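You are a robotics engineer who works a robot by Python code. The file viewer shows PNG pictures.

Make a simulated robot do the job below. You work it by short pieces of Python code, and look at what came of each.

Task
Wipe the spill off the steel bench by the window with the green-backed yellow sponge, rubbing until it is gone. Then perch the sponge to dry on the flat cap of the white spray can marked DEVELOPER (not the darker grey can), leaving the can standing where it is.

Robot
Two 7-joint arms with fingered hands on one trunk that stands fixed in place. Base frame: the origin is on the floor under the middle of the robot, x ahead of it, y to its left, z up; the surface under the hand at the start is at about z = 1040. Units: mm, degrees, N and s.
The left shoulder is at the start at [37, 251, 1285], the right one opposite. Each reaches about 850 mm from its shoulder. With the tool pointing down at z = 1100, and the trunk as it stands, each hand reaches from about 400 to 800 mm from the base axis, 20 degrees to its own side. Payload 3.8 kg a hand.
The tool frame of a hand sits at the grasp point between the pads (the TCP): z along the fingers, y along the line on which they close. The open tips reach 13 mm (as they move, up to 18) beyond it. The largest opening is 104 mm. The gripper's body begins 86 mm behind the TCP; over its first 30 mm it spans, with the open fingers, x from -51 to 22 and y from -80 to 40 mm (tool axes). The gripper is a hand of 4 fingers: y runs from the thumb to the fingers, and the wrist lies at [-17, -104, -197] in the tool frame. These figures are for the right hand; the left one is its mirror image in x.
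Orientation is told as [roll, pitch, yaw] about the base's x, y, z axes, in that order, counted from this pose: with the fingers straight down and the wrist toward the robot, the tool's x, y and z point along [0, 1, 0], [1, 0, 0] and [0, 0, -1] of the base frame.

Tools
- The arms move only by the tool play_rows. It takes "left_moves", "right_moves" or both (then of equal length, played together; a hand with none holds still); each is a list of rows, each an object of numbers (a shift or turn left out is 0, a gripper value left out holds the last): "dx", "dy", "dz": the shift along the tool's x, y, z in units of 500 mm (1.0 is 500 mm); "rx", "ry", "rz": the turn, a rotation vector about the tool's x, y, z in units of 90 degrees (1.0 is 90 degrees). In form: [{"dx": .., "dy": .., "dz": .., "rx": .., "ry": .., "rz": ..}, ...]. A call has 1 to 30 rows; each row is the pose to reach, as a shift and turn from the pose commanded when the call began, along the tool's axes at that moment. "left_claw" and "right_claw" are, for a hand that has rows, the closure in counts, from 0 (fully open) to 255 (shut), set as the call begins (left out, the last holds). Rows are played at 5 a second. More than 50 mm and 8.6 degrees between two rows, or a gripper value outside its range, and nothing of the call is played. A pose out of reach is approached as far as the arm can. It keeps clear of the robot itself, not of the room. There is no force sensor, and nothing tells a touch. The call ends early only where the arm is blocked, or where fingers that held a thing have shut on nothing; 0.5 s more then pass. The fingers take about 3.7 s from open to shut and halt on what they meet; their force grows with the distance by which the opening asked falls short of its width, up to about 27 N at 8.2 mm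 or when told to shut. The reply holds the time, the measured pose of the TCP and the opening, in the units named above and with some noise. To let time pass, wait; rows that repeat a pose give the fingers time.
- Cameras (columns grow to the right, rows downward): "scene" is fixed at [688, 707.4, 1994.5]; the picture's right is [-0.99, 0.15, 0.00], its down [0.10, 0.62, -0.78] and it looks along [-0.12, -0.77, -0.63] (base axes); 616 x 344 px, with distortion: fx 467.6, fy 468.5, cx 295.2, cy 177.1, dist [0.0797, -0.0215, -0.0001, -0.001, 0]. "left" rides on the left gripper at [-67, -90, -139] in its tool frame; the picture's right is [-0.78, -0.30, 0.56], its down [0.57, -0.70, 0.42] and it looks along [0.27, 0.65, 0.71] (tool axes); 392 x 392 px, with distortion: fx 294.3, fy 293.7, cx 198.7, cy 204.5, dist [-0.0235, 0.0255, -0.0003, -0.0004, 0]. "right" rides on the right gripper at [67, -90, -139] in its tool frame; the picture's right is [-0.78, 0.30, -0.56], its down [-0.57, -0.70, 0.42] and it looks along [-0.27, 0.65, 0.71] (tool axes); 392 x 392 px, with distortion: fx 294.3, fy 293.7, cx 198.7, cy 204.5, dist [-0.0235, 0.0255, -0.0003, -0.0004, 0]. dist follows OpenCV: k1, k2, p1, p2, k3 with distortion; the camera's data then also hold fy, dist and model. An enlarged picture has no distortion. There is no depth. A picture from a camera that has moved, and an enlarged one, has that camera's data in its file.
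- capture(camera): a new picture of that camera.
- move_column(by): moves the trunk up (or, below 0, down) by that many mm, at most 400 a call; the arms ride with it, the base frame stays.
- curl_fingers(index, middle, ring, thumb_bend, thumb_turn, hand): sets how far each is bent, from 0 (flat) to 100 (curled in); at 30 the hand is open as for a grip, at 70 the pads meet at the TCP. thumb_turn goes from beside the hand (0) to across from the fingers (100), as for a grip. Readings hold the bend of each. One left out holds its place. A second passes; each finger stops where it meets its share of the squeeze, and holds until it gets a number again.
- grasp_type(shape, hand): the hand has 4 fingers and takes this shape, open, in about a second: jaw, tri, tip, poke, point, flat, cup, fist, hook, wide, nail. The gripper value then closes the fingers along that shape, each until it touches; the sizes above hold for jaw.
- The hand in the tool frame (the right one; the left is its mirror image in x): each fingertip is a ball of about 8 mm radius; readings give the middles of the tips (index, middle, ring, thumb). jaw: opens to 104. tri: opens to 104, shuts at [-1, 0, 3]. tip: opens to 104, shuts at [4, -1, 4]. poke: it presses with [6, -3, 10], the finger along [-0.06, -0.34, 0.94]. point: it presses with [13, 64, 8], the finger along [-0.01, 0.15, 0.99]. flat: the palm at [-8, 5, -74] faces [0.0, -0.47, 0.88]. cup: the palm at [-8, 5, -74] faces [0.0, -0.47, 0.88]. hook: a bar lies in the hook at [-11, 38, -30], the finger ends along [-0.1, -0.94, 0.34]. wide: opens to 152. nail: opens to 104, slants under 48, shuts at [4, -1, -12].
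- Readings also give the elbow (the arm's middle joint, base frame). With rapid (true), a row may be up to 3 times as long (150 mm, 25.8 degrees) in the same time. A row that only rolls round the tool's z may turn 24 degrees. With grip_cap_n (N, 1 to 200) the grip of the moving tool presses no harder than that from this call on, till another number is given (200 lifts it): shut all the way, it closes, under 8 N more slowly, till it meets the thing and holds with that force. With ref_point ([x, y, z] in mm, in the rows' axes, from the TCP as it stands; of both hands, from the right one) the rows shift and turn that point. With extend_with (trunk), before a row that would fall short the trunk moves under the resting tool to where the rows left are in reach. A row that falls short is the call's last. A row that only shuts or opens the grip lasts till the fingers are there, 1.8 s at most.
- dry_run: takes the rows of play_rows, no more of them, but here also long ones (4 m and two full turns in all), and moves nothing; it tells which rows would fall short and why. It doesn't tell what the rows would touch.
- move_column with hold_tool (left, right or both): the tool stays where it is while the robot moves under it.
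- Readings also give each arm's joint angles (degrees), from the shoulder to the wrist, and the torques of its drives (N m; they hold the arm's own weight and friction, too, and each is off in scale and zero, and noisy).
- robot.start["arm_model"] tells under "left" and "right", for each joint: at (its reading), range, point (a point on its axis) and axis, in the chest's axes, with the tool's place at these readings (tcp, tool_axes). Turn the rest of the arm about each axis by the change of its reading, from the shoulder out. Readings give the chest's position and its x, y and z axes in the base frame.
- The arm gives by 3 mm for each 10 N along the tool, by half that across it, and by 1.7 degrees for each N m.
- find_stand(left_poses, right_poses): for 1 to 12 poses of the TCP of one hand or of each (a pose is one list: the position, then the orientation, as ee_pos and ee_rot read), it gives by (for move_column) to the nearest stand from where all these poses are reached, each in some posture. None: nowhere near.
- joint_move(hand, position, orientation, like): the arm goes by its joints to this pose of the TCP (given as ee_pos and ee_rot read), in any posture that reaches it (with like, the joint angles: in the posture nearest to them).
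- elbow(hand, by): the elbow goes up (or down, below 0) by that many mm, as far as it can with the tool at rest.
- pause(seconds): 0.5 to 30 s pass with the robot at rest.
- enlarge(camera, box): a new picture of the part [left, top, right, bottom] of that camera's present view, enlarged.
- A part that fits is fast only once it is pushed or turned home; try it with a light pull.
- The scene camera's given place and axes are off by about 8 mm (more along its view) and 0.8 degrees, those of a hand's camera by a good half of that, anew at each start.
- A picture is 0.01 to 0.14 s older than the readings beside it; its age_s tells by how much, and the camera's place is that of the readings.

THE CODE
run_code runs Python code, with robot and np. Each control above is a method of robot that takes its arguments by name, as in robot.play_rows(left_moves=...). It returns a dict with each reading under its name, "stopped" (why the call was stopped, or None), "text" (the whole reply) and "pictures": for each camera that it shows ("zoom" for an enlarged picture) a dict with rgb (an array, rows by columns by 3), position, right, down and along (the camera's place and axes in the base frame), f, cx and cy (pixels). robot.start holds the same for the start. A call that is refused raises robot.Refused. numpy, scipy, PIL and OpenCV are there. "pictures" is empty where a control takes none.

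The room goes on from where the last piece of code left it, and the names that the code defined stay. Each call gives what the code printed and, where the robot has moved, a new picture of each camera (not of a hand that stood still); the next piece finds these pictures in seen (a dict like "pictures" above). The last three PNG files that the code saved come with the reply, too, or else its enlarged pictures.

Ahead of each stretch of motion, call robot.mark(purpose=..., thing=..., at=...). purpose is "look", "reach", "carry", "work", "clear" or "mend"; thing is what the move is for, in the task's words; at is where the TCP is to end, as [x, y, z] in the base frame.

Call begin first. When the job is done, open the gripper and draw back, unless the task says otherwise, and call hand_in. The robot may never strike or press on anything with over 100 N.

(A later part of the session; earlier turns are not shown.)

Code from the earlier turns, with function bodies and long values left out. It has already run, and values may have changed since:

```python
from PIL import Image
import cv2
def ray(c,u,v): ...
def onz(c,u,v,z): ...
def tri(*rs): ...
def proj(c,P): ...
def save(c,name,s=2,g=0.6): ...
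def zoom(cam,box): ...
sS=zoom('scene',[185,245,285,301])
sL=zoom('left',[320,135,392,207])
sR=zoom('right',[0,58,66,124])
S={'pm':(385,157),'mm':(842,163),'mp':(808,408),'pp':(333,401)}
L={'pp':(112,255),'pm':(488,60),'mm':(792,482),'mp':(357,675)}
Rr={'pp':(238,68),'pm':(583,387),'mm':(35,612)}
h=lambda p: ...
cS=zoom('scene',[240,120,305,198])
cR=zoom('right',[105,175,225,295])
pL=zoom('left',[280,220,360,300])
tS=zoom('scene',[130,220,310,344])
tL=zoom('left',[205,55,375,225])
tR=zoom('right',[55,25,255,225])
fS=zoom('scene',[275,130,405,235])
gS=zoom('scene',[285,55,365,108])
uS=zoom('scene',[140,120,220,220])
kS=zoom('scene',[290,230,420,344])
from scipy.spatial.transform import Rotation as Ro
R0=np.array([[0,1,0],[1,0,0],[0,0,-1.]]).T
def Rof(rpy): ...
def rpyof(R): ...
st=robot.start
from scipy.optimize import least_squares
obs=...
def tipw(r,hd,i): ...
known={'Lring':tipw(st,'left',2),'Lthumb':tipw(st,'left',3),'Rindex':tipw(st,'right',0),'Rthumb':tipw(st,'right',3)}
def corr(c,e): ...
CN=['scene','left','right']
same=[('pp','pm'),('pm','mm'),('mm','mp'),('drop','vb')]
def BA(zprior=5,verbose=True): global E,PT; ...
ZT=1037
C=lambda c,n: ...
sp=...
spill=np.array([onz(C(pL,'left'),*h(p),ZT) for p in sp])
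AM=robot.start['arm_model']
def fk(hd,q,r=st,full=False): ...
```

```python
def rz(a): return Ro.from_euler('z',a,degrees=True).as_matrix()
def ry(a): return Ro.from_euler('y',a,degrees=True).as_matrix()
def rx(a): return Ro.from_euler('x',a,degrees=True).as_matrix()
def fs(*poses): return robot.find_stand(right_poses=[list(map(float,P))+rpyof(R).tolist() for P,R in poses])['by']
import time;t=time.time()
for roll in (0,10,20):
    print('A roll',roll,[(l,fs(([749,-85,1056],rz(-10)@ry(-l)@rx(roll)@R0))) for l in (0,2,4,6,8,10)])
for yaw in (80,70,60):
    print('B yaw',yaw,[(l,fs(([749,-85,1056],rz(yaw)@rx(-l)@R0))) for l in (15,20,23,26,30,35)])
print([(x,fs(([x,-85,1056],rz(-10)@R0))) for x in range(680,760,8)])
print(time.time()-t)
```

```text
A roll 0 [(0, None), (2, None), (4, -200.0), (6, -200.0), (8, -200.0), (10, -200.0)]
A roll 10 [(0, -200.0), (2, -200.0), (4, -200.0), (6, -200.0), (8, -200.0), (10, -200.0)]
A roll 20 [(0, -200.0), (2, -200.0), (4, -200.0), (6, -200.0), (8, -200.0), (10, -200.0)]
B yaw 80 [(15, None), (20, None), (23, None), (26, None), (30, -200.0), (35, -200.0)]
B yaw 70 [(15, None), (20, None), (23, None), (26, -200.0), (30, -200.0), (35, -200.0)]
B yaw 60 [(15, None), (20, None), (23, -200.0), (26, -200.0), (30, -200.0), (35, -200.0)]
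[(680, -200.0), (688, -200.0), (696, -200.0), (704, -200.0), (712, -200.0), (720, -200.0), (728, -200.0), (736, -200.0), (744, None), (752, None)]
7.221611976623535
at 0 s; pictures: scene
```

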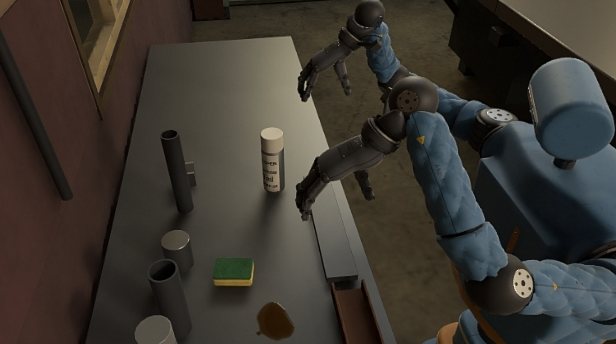

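```python
def row(P0_,R0_,P,R):
    d=R0_.T@(np.array(P,float)-P0_)/500; w=Ro.from_matrix(R0_.T@R).as_rotvec(degrees=True)/90
    return dict(zip(['dx','dy','dz','rx','ry','rz'],map(float,[*d,*w])))
cur={hd:(np.array(st[hd+'_ee_pos']),Rof(st[hd+'_ee_rot'])) for hd in ('left','right')}
def dry(hd,poses): return robot.dry_run(**{hd+'_moves':[row(*cur[hd],P,R) for P,R in poses]})['text']
for x,l,ro in ((680,0,0),(720,0,0),(749,0,0),(749,5,0),(749,8,0),(749,5,10),(749,12,0)):
    print(x,l,ro,dry('right',[([600,-200,1330],rz(-10)@R0),([x,-85,1056],rz(-10)@ry(-l)@rx(ro)@R0)]))
for l in (30,35,40):
    print('B',l,dry('right',[([600,-200,1330],rz(30)@R0),([749,-85,1056],rz(80)@rx(-l)@R0)]))
def ik(hd,P,R,q0,r=st):
    rg=np.array(AM[hd]['range']);q0=np.clip(q0,rg[:,0]+.01,rg[:,1]-.01)
    def f(q):
        p,Rt=fk(hd,q,r);return np.concatenate([p-P,5*Ro.from_matrix(Rt@R.T).as_rotvec(degrees=True),.01*(q-q0)])
    s=least_squares(f,q0,bounds=(rg[:,0],rg[:,1]));return s.x,np.linalg.norm(s.fun[:6])
for x,l,ro in ((680,0,0),(720,0,0),(749,0,0),(749,5,0),(749,8,0),(749,5,10),(749,12,0)):
    print(x,l,ro,ik('right',np.array([x,-85,1056]),rz(-10)@ry(-l)@rx(ro)@R0,np.array([80,20,-37,50,-105,80,-149.])))
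```

```text
680 0 0 every row is in reach
right fingertips at the last pose, as now bent (base frame): [[739.0, -83.0, 1056.0], [736.0, -106.0, 1055.0], [731.0, -129.0, 1059.0], [620.0, -74.0, 1058.0]]
720 0 0 every row is in reach
right fingertips at the last pose, as now bent (base frame): [[779.0, -83.0, 1056.0], [776.0, -106.0, 1055.0], [771.0, -129.0, 1059.0], [660.0, -74.0, 1058.0]]
749 0 0 right hand would fall short: row 2 (row 2: the arm is stretched; short by 8.0 mm and 0.0 degrees; the last pose is in reach with the trunk moved by -50.0 mm; with extend_with the robot looks for a place from which the rows are in reach)
right fingertips at the last pose, as now bent (base frame): [[808.0, -83.0, 1056.0], [805.0, -106.0, 1055.0], [800.0, -129.0, 1059.0], [689.0, -74.0, 1058.0]]
749 5 0 every row is in reach
right fingertips at the last pose, as now bent (base frame): [[808.0, -83.0, 1061.0], [805.0, -106.0, 1060.0], [800.0, -129.0, 1064.0], [689.0, -74.0, 1052.0]]
749 8 0 every row is in reach
right fingertips at the last pose, as now bent (base frame): [[808.0, -83.0, 1064.0], [805.0, -106.0, 1063.0], [799.0, -129.0, 1067.0], [690.0, -74.0, 1049.0]]
749 5 10 every row is in reach
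right fingertips at the last pose, as now bent (base frame): [[808.0, -83.0, 1063.0], [805.0, -105.0, 1058.0], [800.0, -129.0, 1058.0], [689.0, -74.0, 1052.0]]
749 12 0 every row is in reach
right fingertips at the last pose, as now bent (base frame): [[807.0, -83.0, 1068.0], [805.0, -106.0, 1067.0], [799.0, -129.0, 1071.0], [690.0, -74.0, 1045.0]]
B 30 right hand would fall short: row 2 (row 2: joint 7 at its end (1 is at the shoulder); short by 314.0 mm and 55.0 degrees; another posture of the arm reaches the last pose; with extend_with the robot looks for a place from which the rows are in reach)
right fingertips at the last pose, as now bent (base frame): [[750.0, -25.0, 1050.0], [770.0, -27.0, 1061.0], [788.0, -32.0, 1076.0], [738.0, -144.0, 1058.0]]
B 35 right hand would fall short: row 2 (row 2: joint 7 at its end (1 is at the shoulder); short by 311.0 mm and 57.0 degrees; another posture of the arm reaches the last pose; with extend_with the robot looks for a place from which the rows are in reach)
right fingertips at the last pose, as now bent (base frame): [[750.0, -25.0, 1049.0], [770.0, -27.0, 1062.0], [786.0, -31.0, 1079.0], [738.0, -144.0, 1058.0]]
B 40 right hand would fall short: row 2 (row 2: joint 7 at its end (1 is at the shoulder); short by 310.0 mm and 60.0 degrees; another posture of the arm reaches the last pose; with extend_with the robot looks for a place from which the rows are in reach)
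right fingertips at the last pose, as now bent (base frame): [[751.0, -25.0, 1049.0], [769.0, -27.0, 1063.0], [785.0, -31.0, 1081.0], [738.0, -144.0, 1058.0]]
680 0 0 (array([  76. ,    9.1,  -63.8,   61.3, -146.4,   80.1, -124.7]), np.float64(0.001977549472386876))
720 0 0 (array([  80.9,    1.5,  -65.1,   40.7, -143.2,   70.6, -131.7]), np.float64(0.001630723600100578))
749 0 0 (array([  87.2,  -10.6,  -66. ,   11. , -136.8,   57.5, -143.1]), np.float64(5.882168774031245))
749 5 0 (array([  82.9,   -3.5,  -66.9,   28.6, -144.6,   61. , -133.3]), np.float64(0.003907543926105012))
749 8 0 (array([  80.6,   -0.4,  -66.7,   36.5, -149.3,   62.2, -128.9]), np.float64(0.002291583043540521))
749 5 10 (array([  78.1,    3.7,  -60.4,   40.5, -144.1,   59.4, -130.8]), np.float64(0.001819599516130499))
749 12 0 (array([  78.1,    2.3,  -66.5,   43.9, -155.2,   62.9, -124.4]), np.float64(0.002204632861263732))
at 0 s; pictures: scene
```

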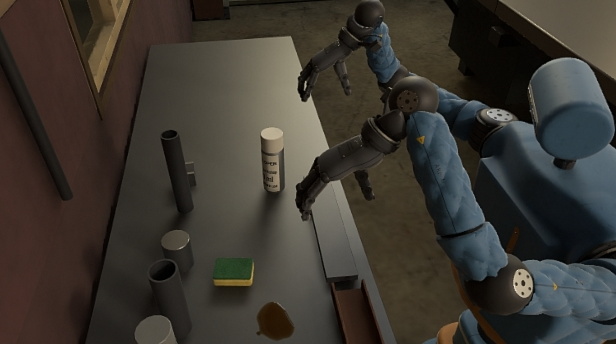

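```python
def ony(c,u,v,y):
    p,d=ray(c,u,v);return p+d*(y-p[1])/d[1]
Pr,Rr_=cur['right']
for n,uv,x in (('iMCP',(498,187),12),('iPIP',(431,415),22),('iDIP',(384,527),21),('itip',(350,582),12.5),('t0',(803,90),3),('t1',(869,297),12),('t2',(908,430),10),('ttip',(917,492),0)):
    print(n,Rr_.T@(ony(C(gS,'scene'),*h(uv),Pr[1]+x)-Pr))
print(robot.dry_run(right_moves=[{'dx':0.0}])['text'],[tipw(st,'right',i) for i in range(4)])
def RG(yaw,l=4,ro=4): return rz(yaw)@ry(-l)@rx(ro)@R0
for l in (2,3,4,5):
  for wy in (0,15,25):
    print(l,wy,dry('right',[([600,-220,1320],RG(-10,l)),([748,-74,1130],RG(-10,l)),([751,-74,1056],RG(-10,l)),([720,-60,1090],RG(-10,l)),([660,0,1053],RG(wy,l)),([660,100,1053],RG(wy,l)),([660,130,1053],RG(wy,l)),([680,130,1053],RG(wy,l)),([640,130,1053],RG(wy,l)),([640,-150,1300],RG(0,l)),([611,-402,1300],RG(-10,l)),([611,-402,1255],RG(-10,l))]).split('\n')[0])
```

```text
iMCP [ 12.1  30.7 -80.3]
iPIP [ 22.   45.  -38.4]
iDIP [ 20.9  54.  -14.2]
itip [12.4 59.4  2.4]
t0 [  3.2 -30.  -91. ]
t1 [ 12.2 -43.1 -50.7]
t2 [ 10.1 -53.1 -19.8]
ttip [  0.1 -58.5   0.1]
every row is in reach
right fingertips at the last pose, as now bent (base frame): [[521.0, -365.0, 1366.0], [522.0, -388.0, 1365.0], [521.0, -412.0, 1369.0], [402.0, -377.0, 1368.0]] [array([ 523.9, -366.1, 1363. ]), array([ 523.4, -389.8, 1361.8]), array([ 522.5, -414.1, 1366.1]), array([ 404.2, -378.8, 1364.7])]
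2 0 right hand would fall short: row 8 (row 8: joint 2 at its end (1 is at the shoulder); short by 20.0 mm and 0.0 degrees; another posture of the arm reaches the last pose; with extend_with the robot looks for a place from which the rows are in reach)
2 15 right hand would fall short: row 8 (row 8: joint 2 at its end (1 is at the shoulder); short by 11.0 mm and 0.0 degrees; another posture of the arm reaches the last pose; with extend_with the robot looks for a place from which the rows are in reach)
2 25 right hand would fall short: row 8 (row 8: joint 2 at its end (1 is at the shoulder); short by 13.0 mm and 0.0 degrees; another posture of the arm reaches the last pose; with extend_with the robot looks for a place from which the rows are in reach)
3 0 right hand would fall short: row 8 (row 8: joint 2 at its end (1 is at the shoulder); short by 17.0 mm and 0.0 degrees; another posture of the arm reaches the last pose; with extend_with the robot looks for a place from which the rows are in reach)
3 15 right hand would fall short: row 8 (row 8: joint 2 at its end (1 is at the shoulder); short by 7.0 mm and 0.0 degrees; another posture of the arm reaches the last pose; with extend_with the robot looks for a place from which the rows are in reach)
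3 25 right hand would fall short: row 8 (row 8: joint 2 at its end (1 is at the shoulder); short by 10.0 mm and 0.0 degrees; another posture of the arm reaches the last pose; with extend_with the robot looks for a place from which the rows are in reach)
4 0 right hand would fall short: row 8 (row 8: joint 2 at its end (1 is at the shoulder); short by 14.0 mm and 0.0 degrees; another posture of the arm reaches the last pose; with extend_with the robot looks for a place from which the rows are in reach)
4 15 right hand would fall short: row 8 (row 8: joint 2 at its end (1 is at the shoulder); short by 4.0 mm and 0.0 degrees; another posture of the arm reaches the last pose; with extend_with the robot looks for a place from which the rows are in reach)
4 25 right hand would fall short: row 8 (row 8: joint 2 at its end (1 is at the shoulder); short by 6.0 mm and 0.0 degrees; another posture of the arm reaches the last pose; with extend_with the robot looks for a place from which the rows are in reach)
5 0 right hand would fall short: row 8 (row 8: joint 2 at its end (1 is at the shoulder); short by 10.0 mm and 0.0 degrees; another posture of the arm reaches the last pose; with extend_with the robot looks for a place from which the rows are in reach)
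5 15 every row is in reach
5 25 every row is in reach
at 0 s; pictures: scene
```

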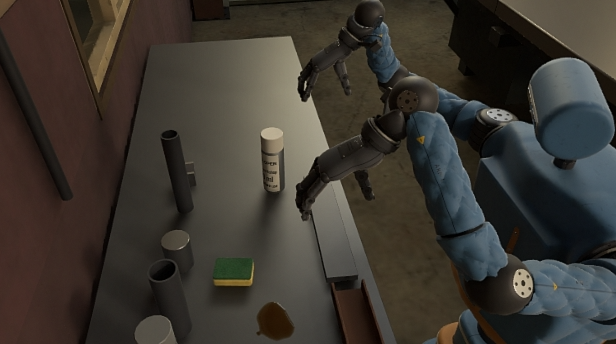

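```python
from scipy.spatial.transform import Slerp
def bez(cp,n=200):
    from math import comb
    cp=np.array(cp,float);k=len(cp)-1;t=np.linspace(0,1,n)[:,None]
    return sum(comb(k,i)*t**i*(1-t)**(k-i)*cp[i] for i in range(k+1))
def timed(pts,Ra,Rb,n):
    s=np.concatenate([[0],np.cumsum(np.linalg.norm(np.diff(pts,axis=0),axis=1))]);s/=s[-1]
    u=(1-np.cos(np.pi*np.arange(1,n+1)/n))/2
    sl=Slerp([0,1],Ro.from_matrix([Ra,Rb]))
    return [(np.array([np.interp(a,s,pts[:,j]) for j in range(3)]),sl(a).as_matrix()) for a in u]
def show(r):
    for k in ('stopped','clock','right_ee_pos','right_ee_rot','right_width','right_bend','right_fingertips','right_joint angles','right_joint torques','right_elbow','chest position'): print(k,r.get(k))
def play(poses,**kw):
    global last
    last=robot.play_rows(right_moves=[row(*cur['right'],P,R) for P,R in poses],**kw)
    cur['right']=(np.array(poses[-1][0],float),poses[-1][1])
    if last['stopped']: print(last['text'])
    return last
YAW=-10.2
SC=np.mean([PT[k] for k in S],axis=0)
G=RG(YAW,5,4)
Pg=SC+rz(YAW)@[0,9,0];Pg[2]=1115
path=timed(bez([cur['right'][0],[600,-200,1350],Pg+[-10,-5,130],Pg]),cur['right'][1],G,20)
print(Pg,dry('right',path))
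robot.mark(purpose='reach',thing='green-backed yellow sponge',at=[float(Pg[0]),float(Pg[1]),1058.])
r=robot.grasp_type(shape='wide',hand='right');print(r['right_width'],r['right_fingertips'])
show(play(path,right_claw=42))
```

```text
[ 751.1  -76.  1115. ] every row is in reach
right fingertips at the last pose, as now bent (base frame): [[810.0, -74.0, 1121.0], [807.0, -97.0, 1118.0], [802.0, -120.0, 1121.0], [691.0, -65.0, 1111.0]]
150.5 [[15.0, 81.8, -14.4], [-10.8, 82.0, -11.9], [-37.3, 79.8, -12.6], [0.3, -82.5, -13.9]]
stopped None
clock 6.1
right_ee_pos [748.7, -76.5, 1117.0]
right_ee_rot [4.0, -4.8, -10.3]
right_width 128.5
right_bend [24.0, 24.0, 22.0, 3.0, 97.0]
right_fingertips [[14.3, 69.8, -4.7], [-11.1, 70.8, -2.1], [-35.9, 70.5, -5.5], [0.1, -72.0, -4.0]]
right_joint angles [90.6, 1.4, -77.1, 37.1, -130.3, 64.4, -128.5]
right_joint torques [25.72, 0.57, 5.69, 1.87, -0.4, -0.53, 0.09]
right_elbow [361.8, -228.0, 1279.3]
chest position [21.8, -0.0, 1285.7]
at 6 s; pictures: scene, right
```

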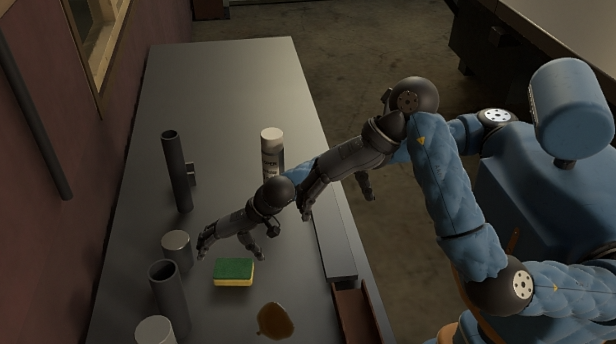

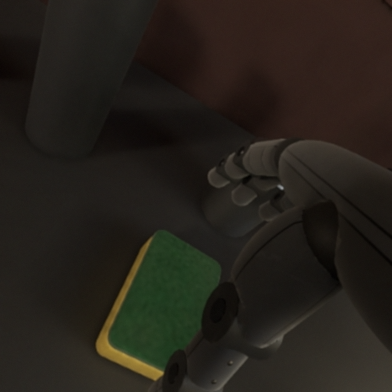

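```python
r1=last
aR=zoom('right',[80,217,255,392]);save(aR,'a.png')
aS=zoom('scene',[180,215,290,295]);save(aS,'b.png')
aL=zoom('left',[292,95,392,225]);save(aL,'c.png')
for k in S: print(k,2*proj(C(aR,'right'),PT[k])+.5,2*proj(C(aL,'left'),PT[k])+.5)
for i in range(4): print(i,tipw(r1,'right',i),2*proj(C(aS,'scene'),tipw(r1,'right',i))+.5,2*proj(C(aL,'left'),tipw(r1,'right',i))+.5)
```

```text
pm [624.3 211.4] [545.3 272.9]
mm [496.9 746. ] [713.7 507.1]
mp [ 95.9 552.5] [473.  613.1]
pp [341.8  42.5] [336.1 380.3]
0 [ 819.2  -75.1 1128.5] [325.3 367. ] [293.8 205. ]
1 [ 816.  -100.1 1124.2] [339.7 308.4] [379.5 165.1]
2 [ 811.1 -124.6 1125.9] [356.8 238.4] [465.5 115.6]
3 [ 677.7  -63.8 1115. ] [844.3 370.8] [584.8 568.9]
at 6 s; pictures: a.png, b.png, c.png
```

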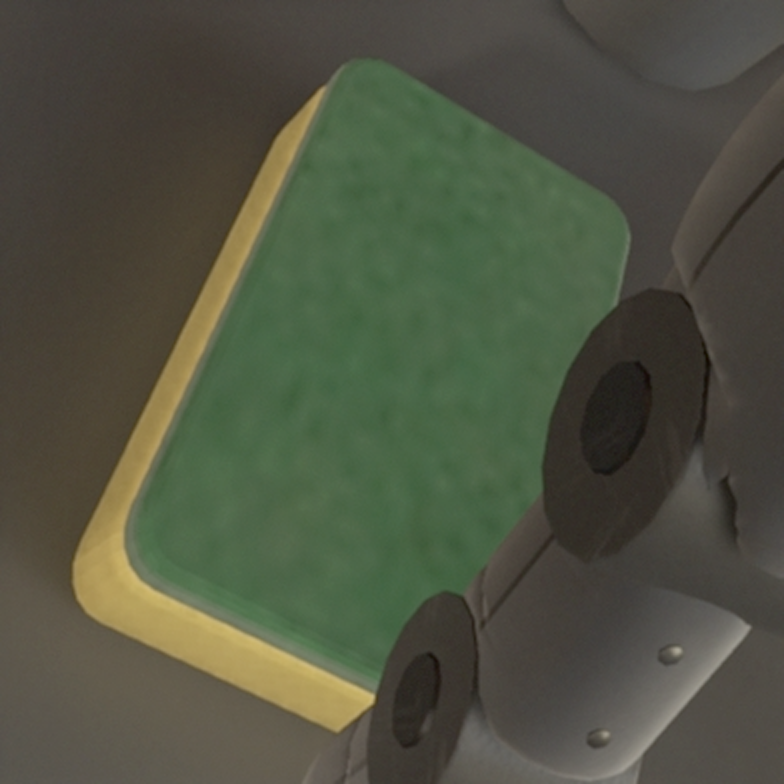

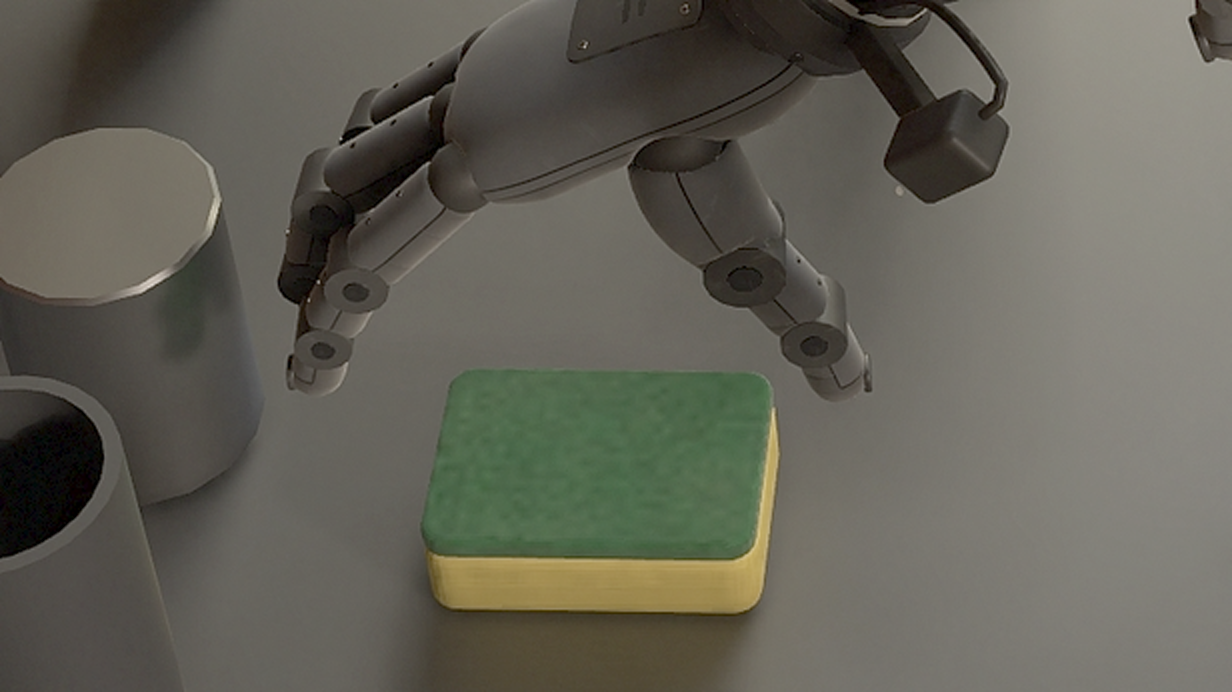

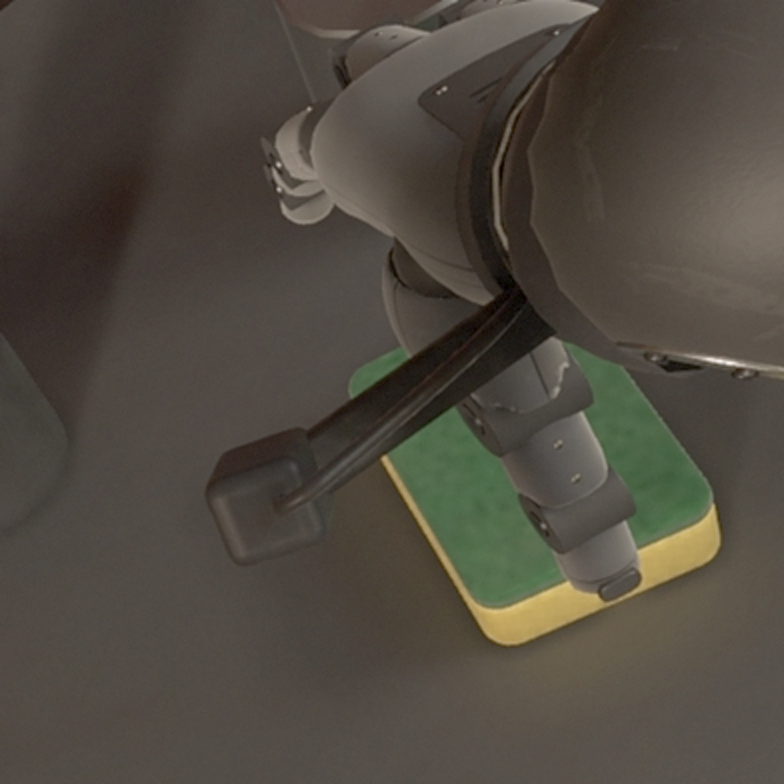

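```python
obs+=[('right',aR,'pp',(350,45),3),('right',aR,'pm',(638,212),3),('right',aR,'mp',(120,565),3),
('scene',aS,'Ri1',(321,371),1.5),('scene',aS,'Rt1',(836,372),1.5),('left',aL,'Ri1',(303,197),3),('left',aL,'Rt1',(602,561),3)]
known['Ri1']=tipw(r1,'right',0);known['Rt1']=tipw(r1,'right',3)
BA()
SC=np.mean([PT[k] for k in S],axis=0);d=PT['pp']+PT['pm']-PT['mp']-PT['mm'];print(SC,np.degrees(np.arctan2(d[1],d[0])),np.linalg.norm(d)/2,np.linalg.norm(PT['pp']-PT['pm']))
# thickness: bottom edge on +y face
n=rz(YAW)@[0,1,0];p,dd=ray(C(sS,'scene'),*h((585,503)));print('bottom',p+dd*((PT['pp']-p)@n)/(dd@n))
n=rz(YAW)@[1,0,0];p,dd=ray(C(aR,'right'),*h((220,677)));print('bottom',p+dd*((PT['mp']-p)@n)/(dd@n))
print(robot.dry_run(right_moves=[{'dx':0.0}])['text'])
```

```text
cost 13.906850134000491
scene [-10.25, 0.71, 15.75, -0.27, -0.67, 0.14]
left [-1.81, 2.3, 1.04, -0.38, -0.31, -0.18]
right [-2.48, -3.11, -2.68, 0.23, 0.38, 0.64]
can [ 609.9 -407.6 1238.6] [1.2 1.3 1.6]
cyl [ 882.3 -143.6 1128.3] [1.3 1.3 1.7]
drop [ 701.2   89.7 1040.5] [1.1 1.1 1.9]
mm [ 695.5 -104.1 1071.1] [1.  1.2 1.7]
mp [ 706.8  -41.8 1071.3] [1.  1.1 1.8]
pm [ 789.1 -121.1 1071. ] [1.2 1.2 1.7]
pp [ 799.5  -57.5 1071.1] [1.2 1.1 1.8]
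tube [ 878.6   45.2 1237.9] [1.3 1.2 1.6]
tube2 [ 879.3 -356.1 1297.6] [1.4 1.6 1.6]
vb [ 848.9 -451.1 1040.4] [2.  2.1 1.9]
[]
[ 747.7  -81.1 1071.1] -9.960653436451734 94.52516272077943 64.50975030348764
bottom [ 753.2  -49.1 1041.4]
bottom [ 702.2  -67.5 1045.7]
every row is in reach
right fingertips at the last pose, as now bent (base frame): [[820.0, -74.0, 1129.0], [817.0, -99.0, 1125.0], [813.0, -124.0, 1128.0], [679.0, -63.0, 1115.0]]
at 6 s; pictures: scene
```

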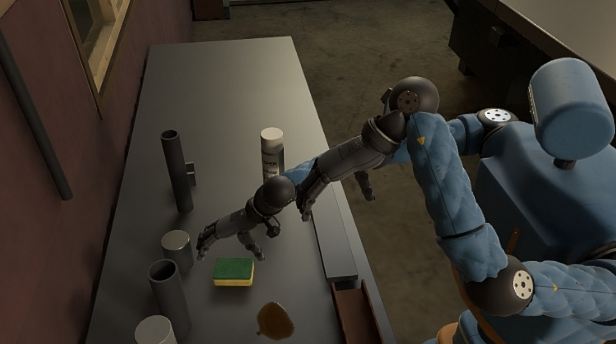

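```python
ZT=1040.5;YAW=-10
cur['right']=(np.array(last['right_ee_pos']),Rof(last['right_ee_rot']))
G=RG(YAW,4,4)
Pg=SC+rz(YAW)@[0,9,0];Pg[2]=1060.5
path=timed(bez([cur['right'][0],Pg+[0,0,25],Pg]),cur['right'][1],G,7)
t=dry('right',path);print(t)
assert t.startswith('every')
robot.mark(purpose='reach',thing='green-backed yellow sponge',at=Pg.tolist())
r=play(path,right_claw=54);print(r['right_ee_pos'],r['right_width'],r['right_joint torques'])
if not r['stopped']:
    show(play([cur['right']],right_claw=255,grip_cap_n=20))
    print([tipw(last,'right',i) for i in range(4)])
    aR=zoom('right',[90,130,330,370]);save(aR,'a.png')
    aS=zoom('scene',[185,235,285,301]);save(aS,'b.png')
```

```text
every row is in reach
right fingertips at the last pose, as now bent (base frame): [[821.0, -70.0, 1071.0], [818.0, -95.0, 1068.0], [814.0, -119.0, 1070.0], [680.0, -59.0, 1060.0]]
[751.7, -70.5, 1062.0] 117.1 [26.21, -0.48, 5.54, 1.33, -0.29, -0.77, -0.04]
stopped None
clock 13.5
right_ee_pos [750.9, -70.3, 1062.7]
right_ee_rot [4.0, -4.2, -9.8]
right_width 47.1
right_bend [71.0, 70.0, 70.0, 23.0, 97.0]
right_fingertips [[7.2, -0.4, 4.0], [-10.9, 5.7, 4.2], [-30.5, 6.0, 2.0], [1.1, -65.0, -1.2]]
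right_joint angles [86.4, -1.4, -78.8, 31.5, -130.9, 58.6, -128.9]
right_joint torques [23.02, -0.23, 4.55, 0.96, -0.17, 0.0, -0.17]
right_elbow [356.1, -212.1, 1253.7]
chest position [21.6, 0.2, 1285.7]
[array([ 752. ,  -62.9, 1059.2]), array([ 755.1,  -81.8, 1058.2]), array([ 751.9, -101.2, 1059. ]), array([ 687.1,  -58.3, 1059.2])]
at 14 s; pictures: scene, right, a.png, b.png
```

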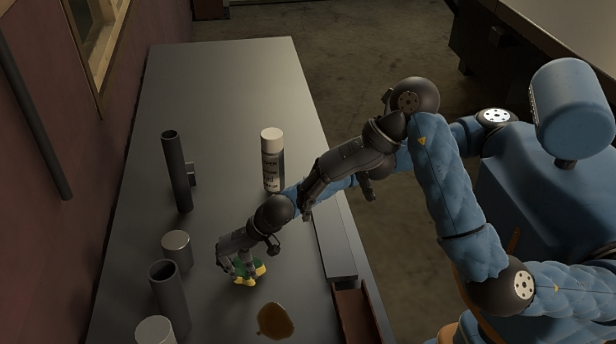

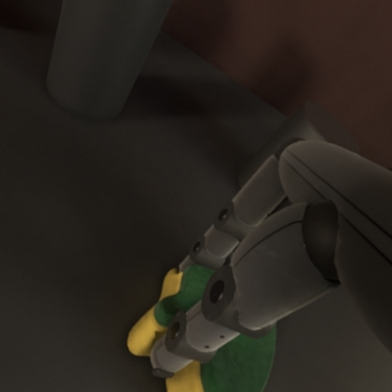

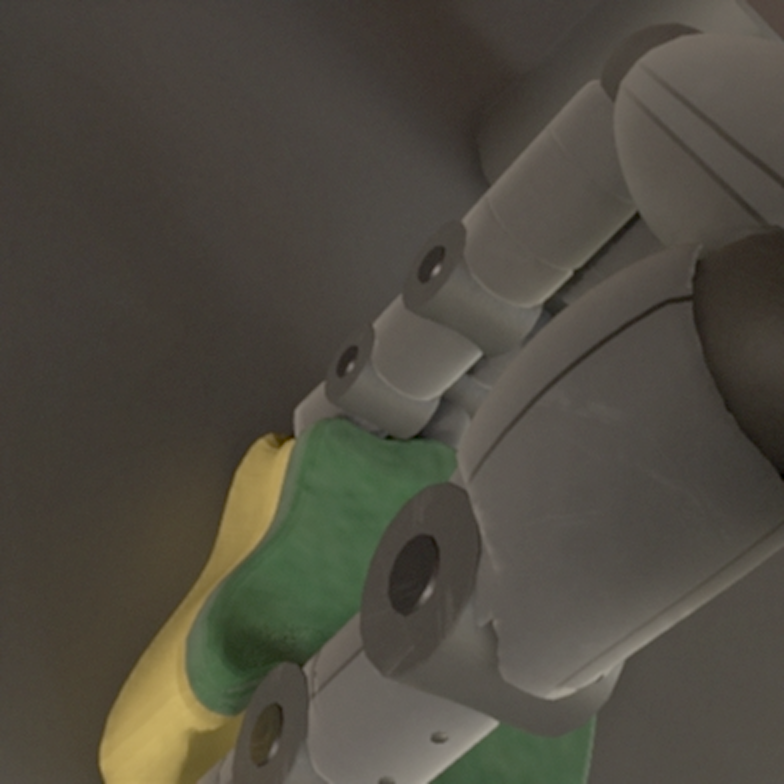

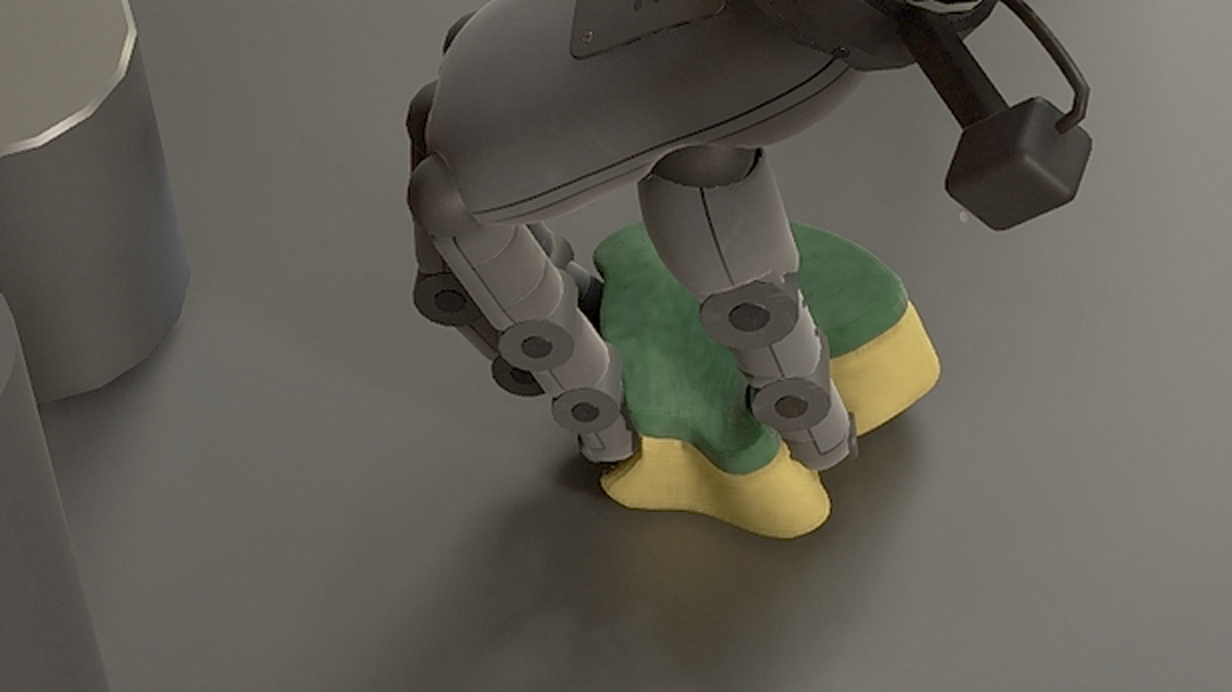

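```python
robot.mark(purpose='mend',thing='green-backed yellow sponge',at=Pg.tolist())
show(play([cur['right']],right_claw=134))
print([tipw(last,'right',i) for i in range(4)])
aR=zoom('right',[90,152,330,392]);save(aR,'a.png')
aS=zoom('scene',[185,235,285,301]);save(aS,'b.png')
aL=zoom('left',[292,125,392,225]);save(aL,'c.png')
```

```text
stopped None
clock 15.0
right_ee_pos [751.8, -69.2, 1062.5]
right_ee_rot [3.9, -4.1, -9.8]
right_width 72.2
right_bend [41.0, 48.0, 46.0, 41.0, 99.0]
right_fingertips [[10.6, 45.2, 5.1], [-11.3, 35.8, 3.3], [-32.9, 38.7, 0.0], [0.0, -46.6, 3.3]]
right_joint angles [86.3, -1.3, -78.9, 31.7, -131.1, 58.6, -128.7]
right_joint torques [25.64, 0.33, 5.15, 1.75, -0.28, -0.62, 0.02]
right_elbow [356.1, -212.1, 1253.7]
chest position [21.7, 0.1, 1285.6]
[array([ 798.4,  -66.2, 1061.4]), array([ 785.4,  -86.2, 1061. ]), array([ 784.4, -108.1, 1063. ]), array([ 706.3,  -61.1, 1055.9])]
at 15 s; pictures: scene, right, a.png, b.png, c.png
```

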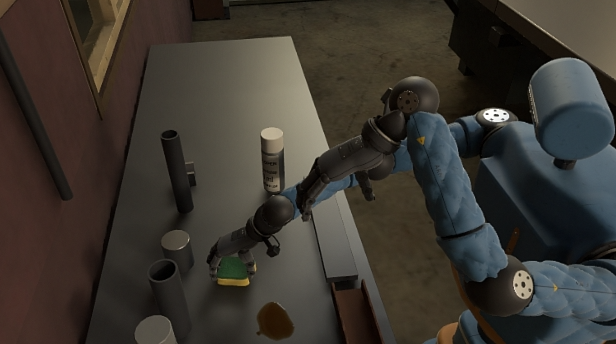

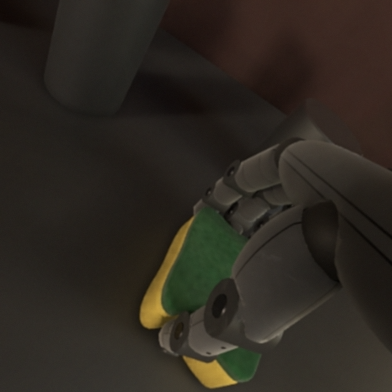

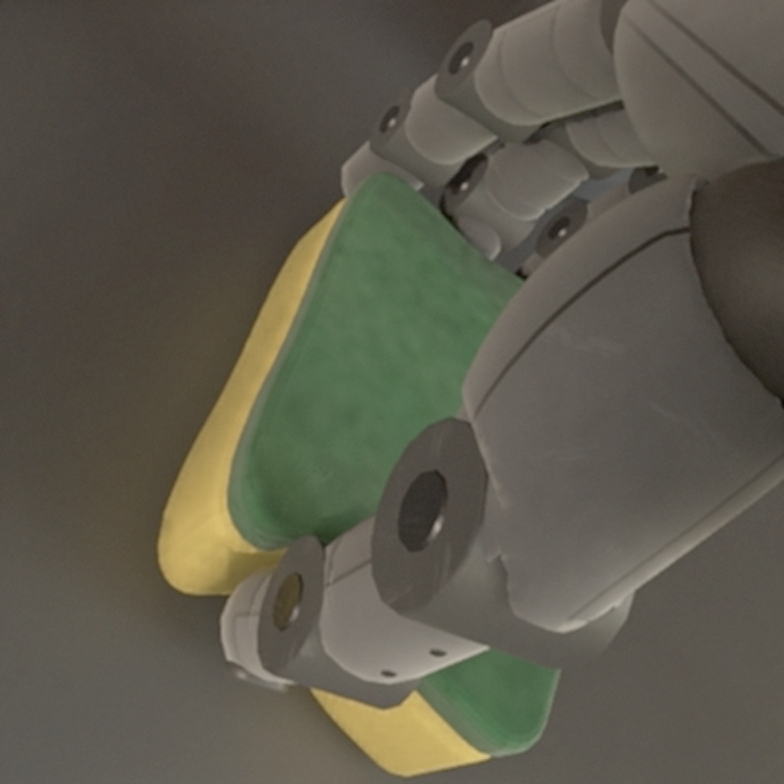

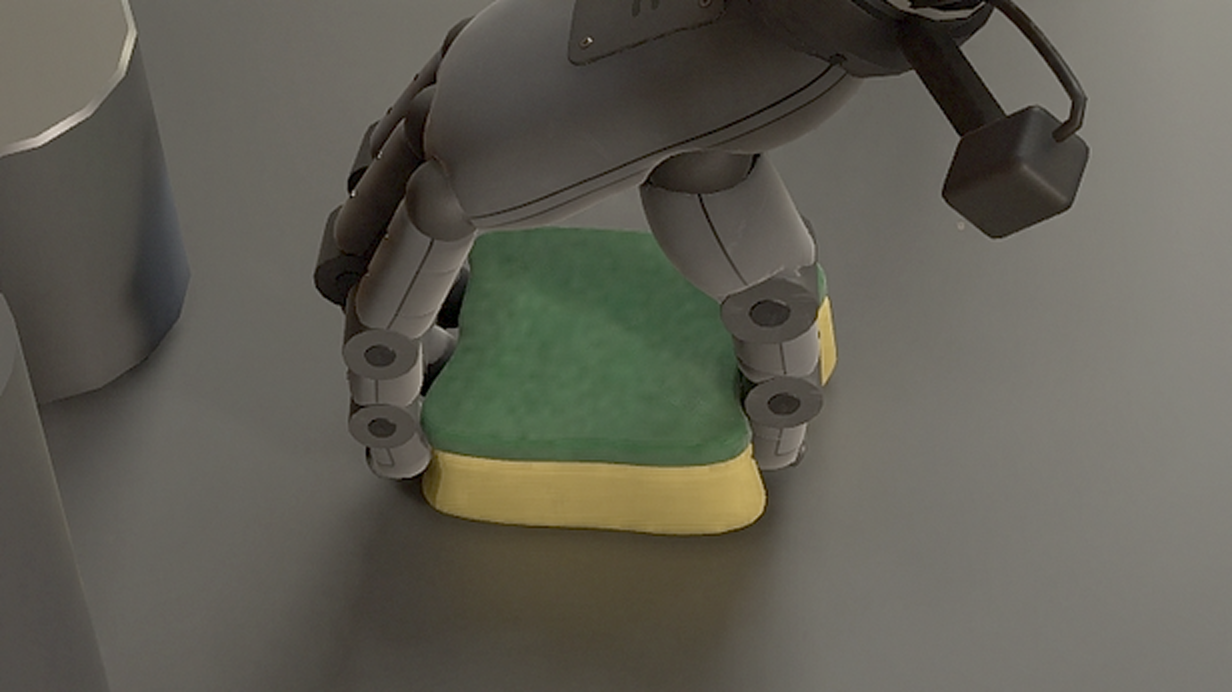

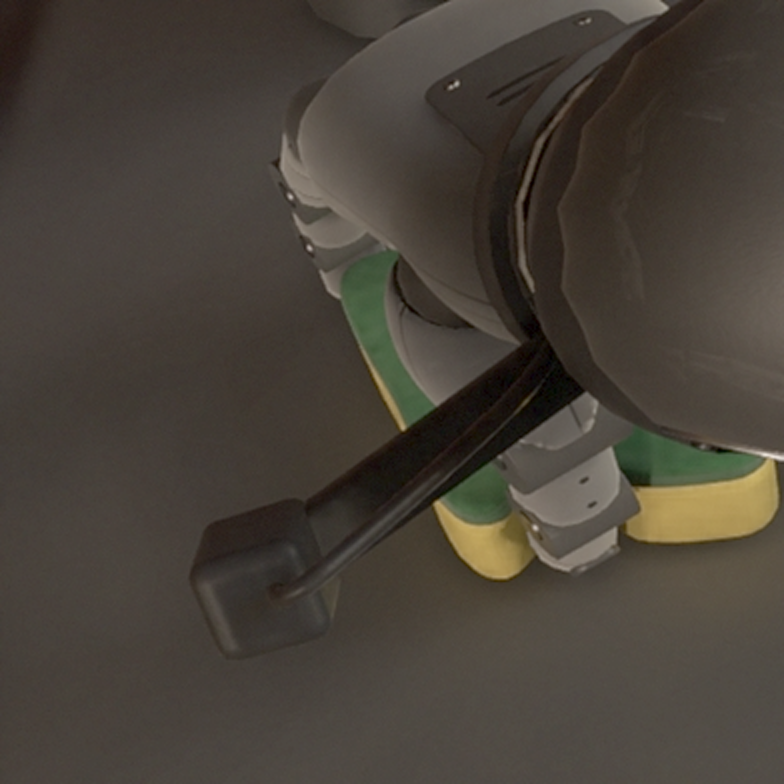

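```python
spill=np.array([onz(C(pL,'left'),*h(p),ZT) for p in sp]);WY=10
loc=spill@rz(WY);mid=(loc.min(0)+loc.max(0))/2;SPC=rz(WY)@mid;print(SPC,loc.max(0)-loc.min(0))
off=np.array(last['right_ee_pos'])-cur['right'][0];print('off',off)
cur['right']=(cur['right'][0]+[2.2,2.2,1.8],cur['right'][1])
W=RG(WY,3,4)
def wp(a,b,z): # sponge middle at (a,b) in the spill's frame
    P=SPC+rz(WY)@[a+3,b+10,0];P[2]=z;return P
ZW=1058
c0=cur['right'][0];Pw=wp(0,-55,ZW)
path=timed(bez([c0,c0+[-5,0,45],Pw+[5,-10,50],Pw]),cur['right'][1],W,10)
t=dry('right',path+[(wp(a,b,ZW),W) for a,b in ((0,55),(18,55),(18,-50),(-18,-50),(-18,55))]);print(t)
assert t.startswith('every')
robot.mark(purpose='carry',thing='green-backed yellow sponge',at=Pw.tolist())
show(play(path))
def look():
    global aR,aS,aL
    print([tipw(last,'right',i) for i in range(4)])
    aR=zoom('right',[40,132,300,392]);save(aR,'a.png')
    aS=zoom('scene',[205,265,345,344]);save(aS,'b.png')
    aL=zoom('left',[252,180,392,320]);save(aL,'c.png')
look()
```

```text
[ 664.8   63.1 1040.5] [ 85.8 102.3   0. ]
off [2.5 3.1 2. ]
every row is in reach
right fingertips at the last pose, as now bent (base frame): [[678.0, 142.0, 1054.0], [673.0, 118.0, 1053.0], [680.0, 97.0, 1056.0], [596.0, 117.0, 1050.0]]
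stopped None
clock 17.7
right_ee_pos [673.3, 17.8, 1060.1]
right_ee_rot [3.9, -3.4, 9.9]
right_width 72.5
right_bend [40.0, 50.0, 49.0, 39.0, 98.0]
right_fingertips [[11.3, 45.5, 3.9], [-11.4, 34.2, 3.6], [-32.4, 35.1, 1.4], [0.5, -51.5, 2.0]]
right_joint angles [83.9, 5.4, -80.6, 59.2, -129.1, 61.5, -129.5]
right_joint torques [21.46, -1.2, 7.71, 1.33, -0.08, -0.57, 0.1]
right_elbow [356.9, -253.8, 1241.4]
chest position [21.5, -0.1, 1285.7]
[array([ 716.2,   37. , 1059.7]), array([ 709.1,   12.8, 1057.8]), array([ 713.6,   -7.9, 1058.6]), array([ 622.7,    9.6, 1055.1])]
at 18 s; pictures: scene, right, a.png, b.png, c.png
```

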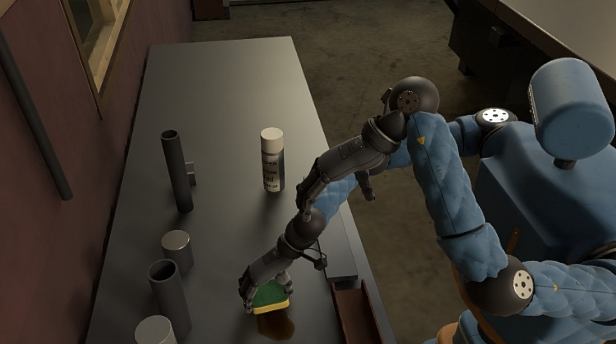

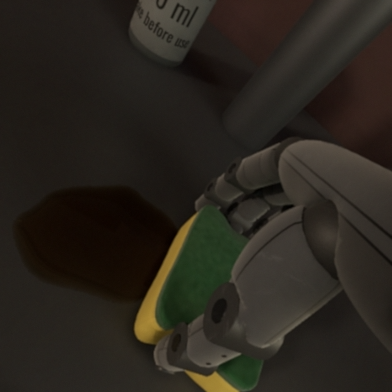

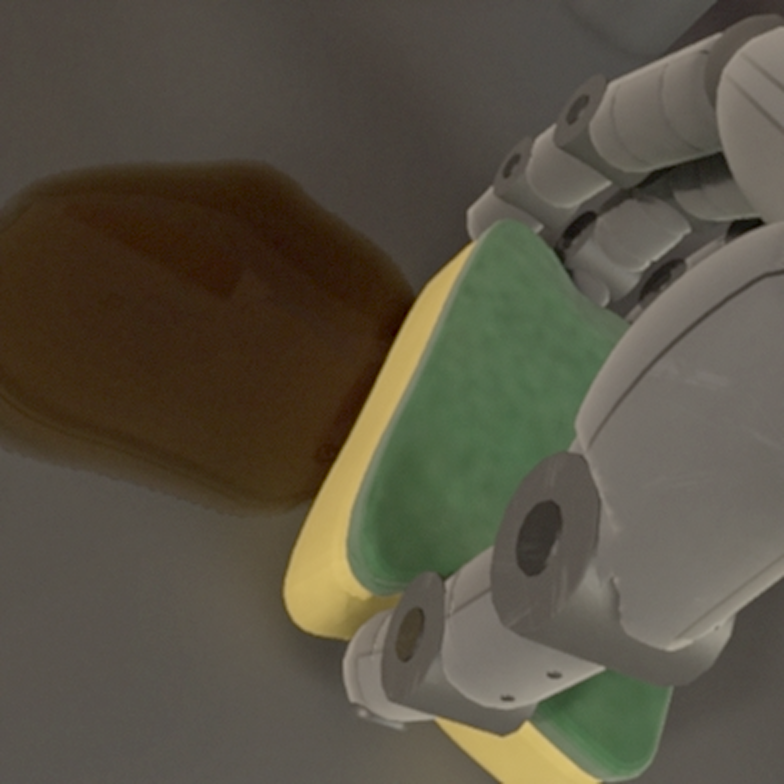

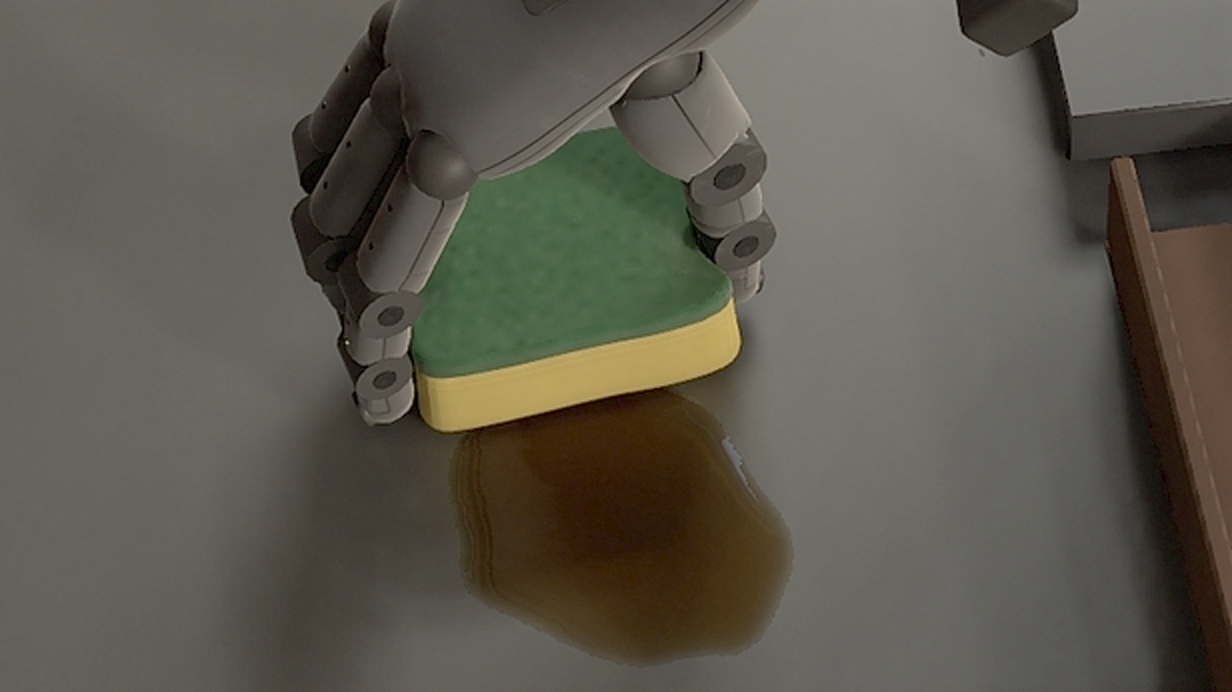

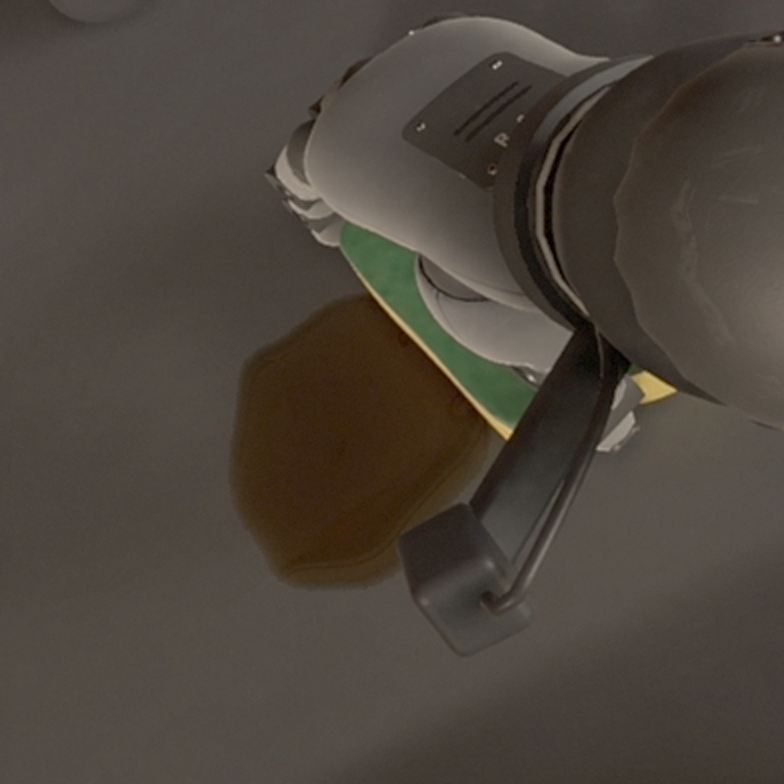

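```python
def ortho(c,x0=560,x1=780,y0=-60,y1=200,s=3,z=None,g=.6):
    z=ZT if z is None else z
    X,Y=np.meshgrid(np.arange(x1,x0,-1/s),np.arange(y0,y1,1/s))
    q=np.stack([X,Y,np.full_like(X,z)],-1)-c['position']
    x=q@c['right']/(q@c['along']);y=q@c['down']/(q@c['along'])
    if 'dist' in c:
        k1,k2,p1,p2,k3=c['dist'];r=x*x+y*y;k=1+k1*r+k2*r*r
        x,y=x*k+2*p1*x*y+p2*(r+2*x*x),y*k+p1*(r+2*y*y)+2*p2*x*y
    im=cv2.remap(c['rgb'],(c['cx']+c['f']*x).astype('f4'),(c['cy']+c.get('fy',c['f'])*y).astype('f4'),cv2.INTER_LINEAR)
    im=(255*(im/255.)**g).astype(np.uint8).copy()
    for xx in range(int(np.ceil(x0/20)*20),x1,20):
        for yy in range(int(np.ceil(y0/20)*20),y1,20):
            cv2.circle(im,(int((x1-xx)*s),int((yy-y0)*s)),1,(0,255,255),-1)
        cv2.putText(im,str(xx),(int((x1-xx)*s)-12,10),0,.35,(255,255,255))
    for yy in range(int(np.ceil(y0/20)*20),y1,20): cv2.putText(im,str(yy),(0,int((yy-y0)*s)+4),0,.35,(255,255,255))
    return im
Image.fromarray(np.hstack([ortho(C(aS,'scene')),ortho(C(seen['right'],'right'))])).save('a.png')
```

```text
at 18 s; pictures: a.png
```

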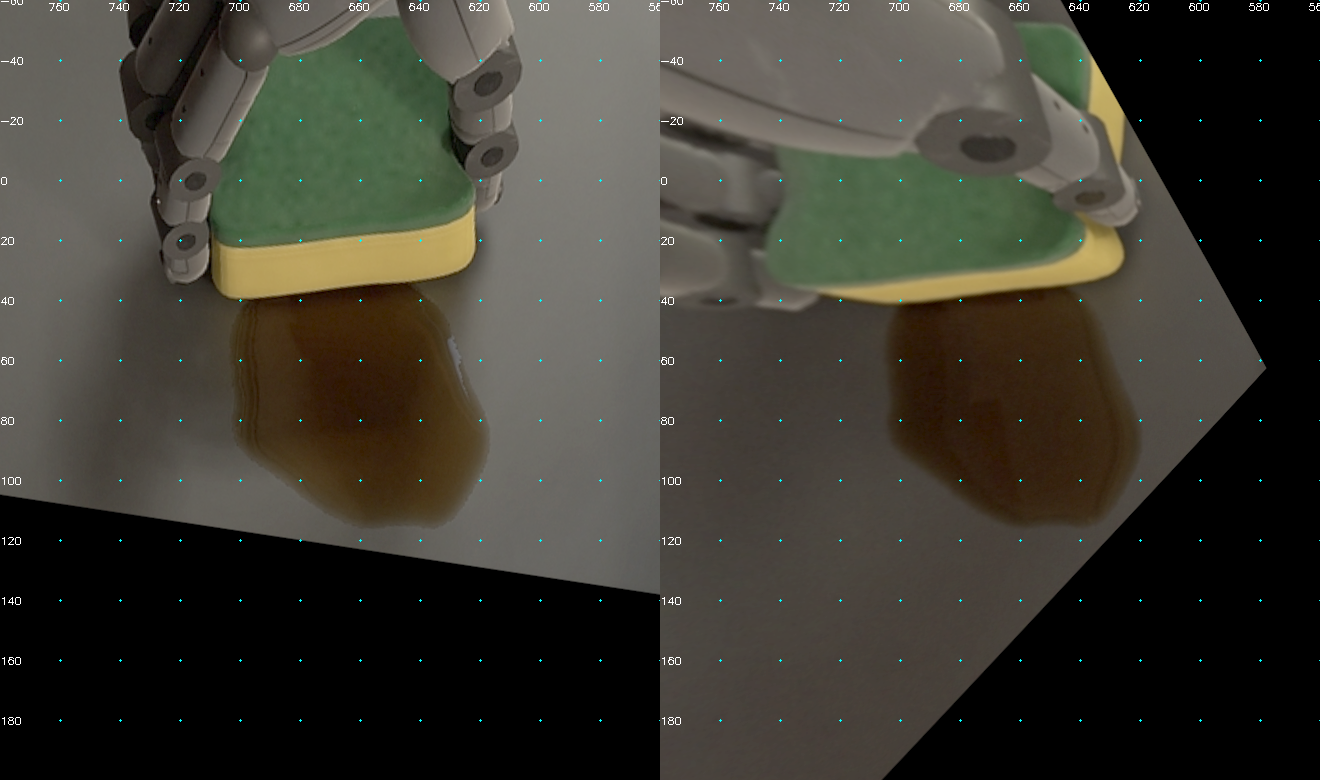

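```python
ZW=1056
path=[]
for i in range(1,31):
    ph=2*np.pi*i/15
    b=-55*np.cos(ph)
    a=2+(0 if i<=7 else 12*np.tanh(-3*np.sin(ph)))
    path.append((wp(a,b,ZW),W))
t=dry('right',path);print(t)
assert t.startswith('every')
robot.mark(purpose='work',thing='spill on the steel bench',at=path[-1][0].tolist())
show(play(path));look()
```

```text
every row is in reach
right fingertips at the last pose, as now bent (base frame): [[720.0, 37.0, 1054.0], [712.0, 14.0, 1052.0], [717.0, -8.0, 1053.0], [626.0, 10.0, 1050.0]]
stopped None
clock 24.2
right_ee_pos [674.8, 17.6, 1056.6]
right_ee_rot [3.8, -3.4, 10.0]
right_width 72.5
right_bend [40.0, 50.0, 49.0, 39.0, 98.0]
right_fingertips [[11.3, 45.5, 3.9], [-11.4, 34.2, 3.6], [-32.4, 35.1, 1.4], [0.5, -51.5, 2.0]]
right_joint angles [85.7, 5.5, -84.7, 58.7, -126.2, 59.4, -128.3]
right_joint torques [21.51, 0.93, 7.54, 0.92, -0.04, 0.08, -0.07]
right_elbow [357.9, -254.1, 1249.1]
chest position [21.5, 0.1, 1285.2]
[array([ 717.7,   36.9, 1056.2]), array([ 710.6,   12.6, 1054.3]), array([ 715.1,   -8. , 1055.1]), array([ 624.2,    9.3, 1051.6])]
at 24 s; pictures: scene, right, a.png, b.png, c.png
```

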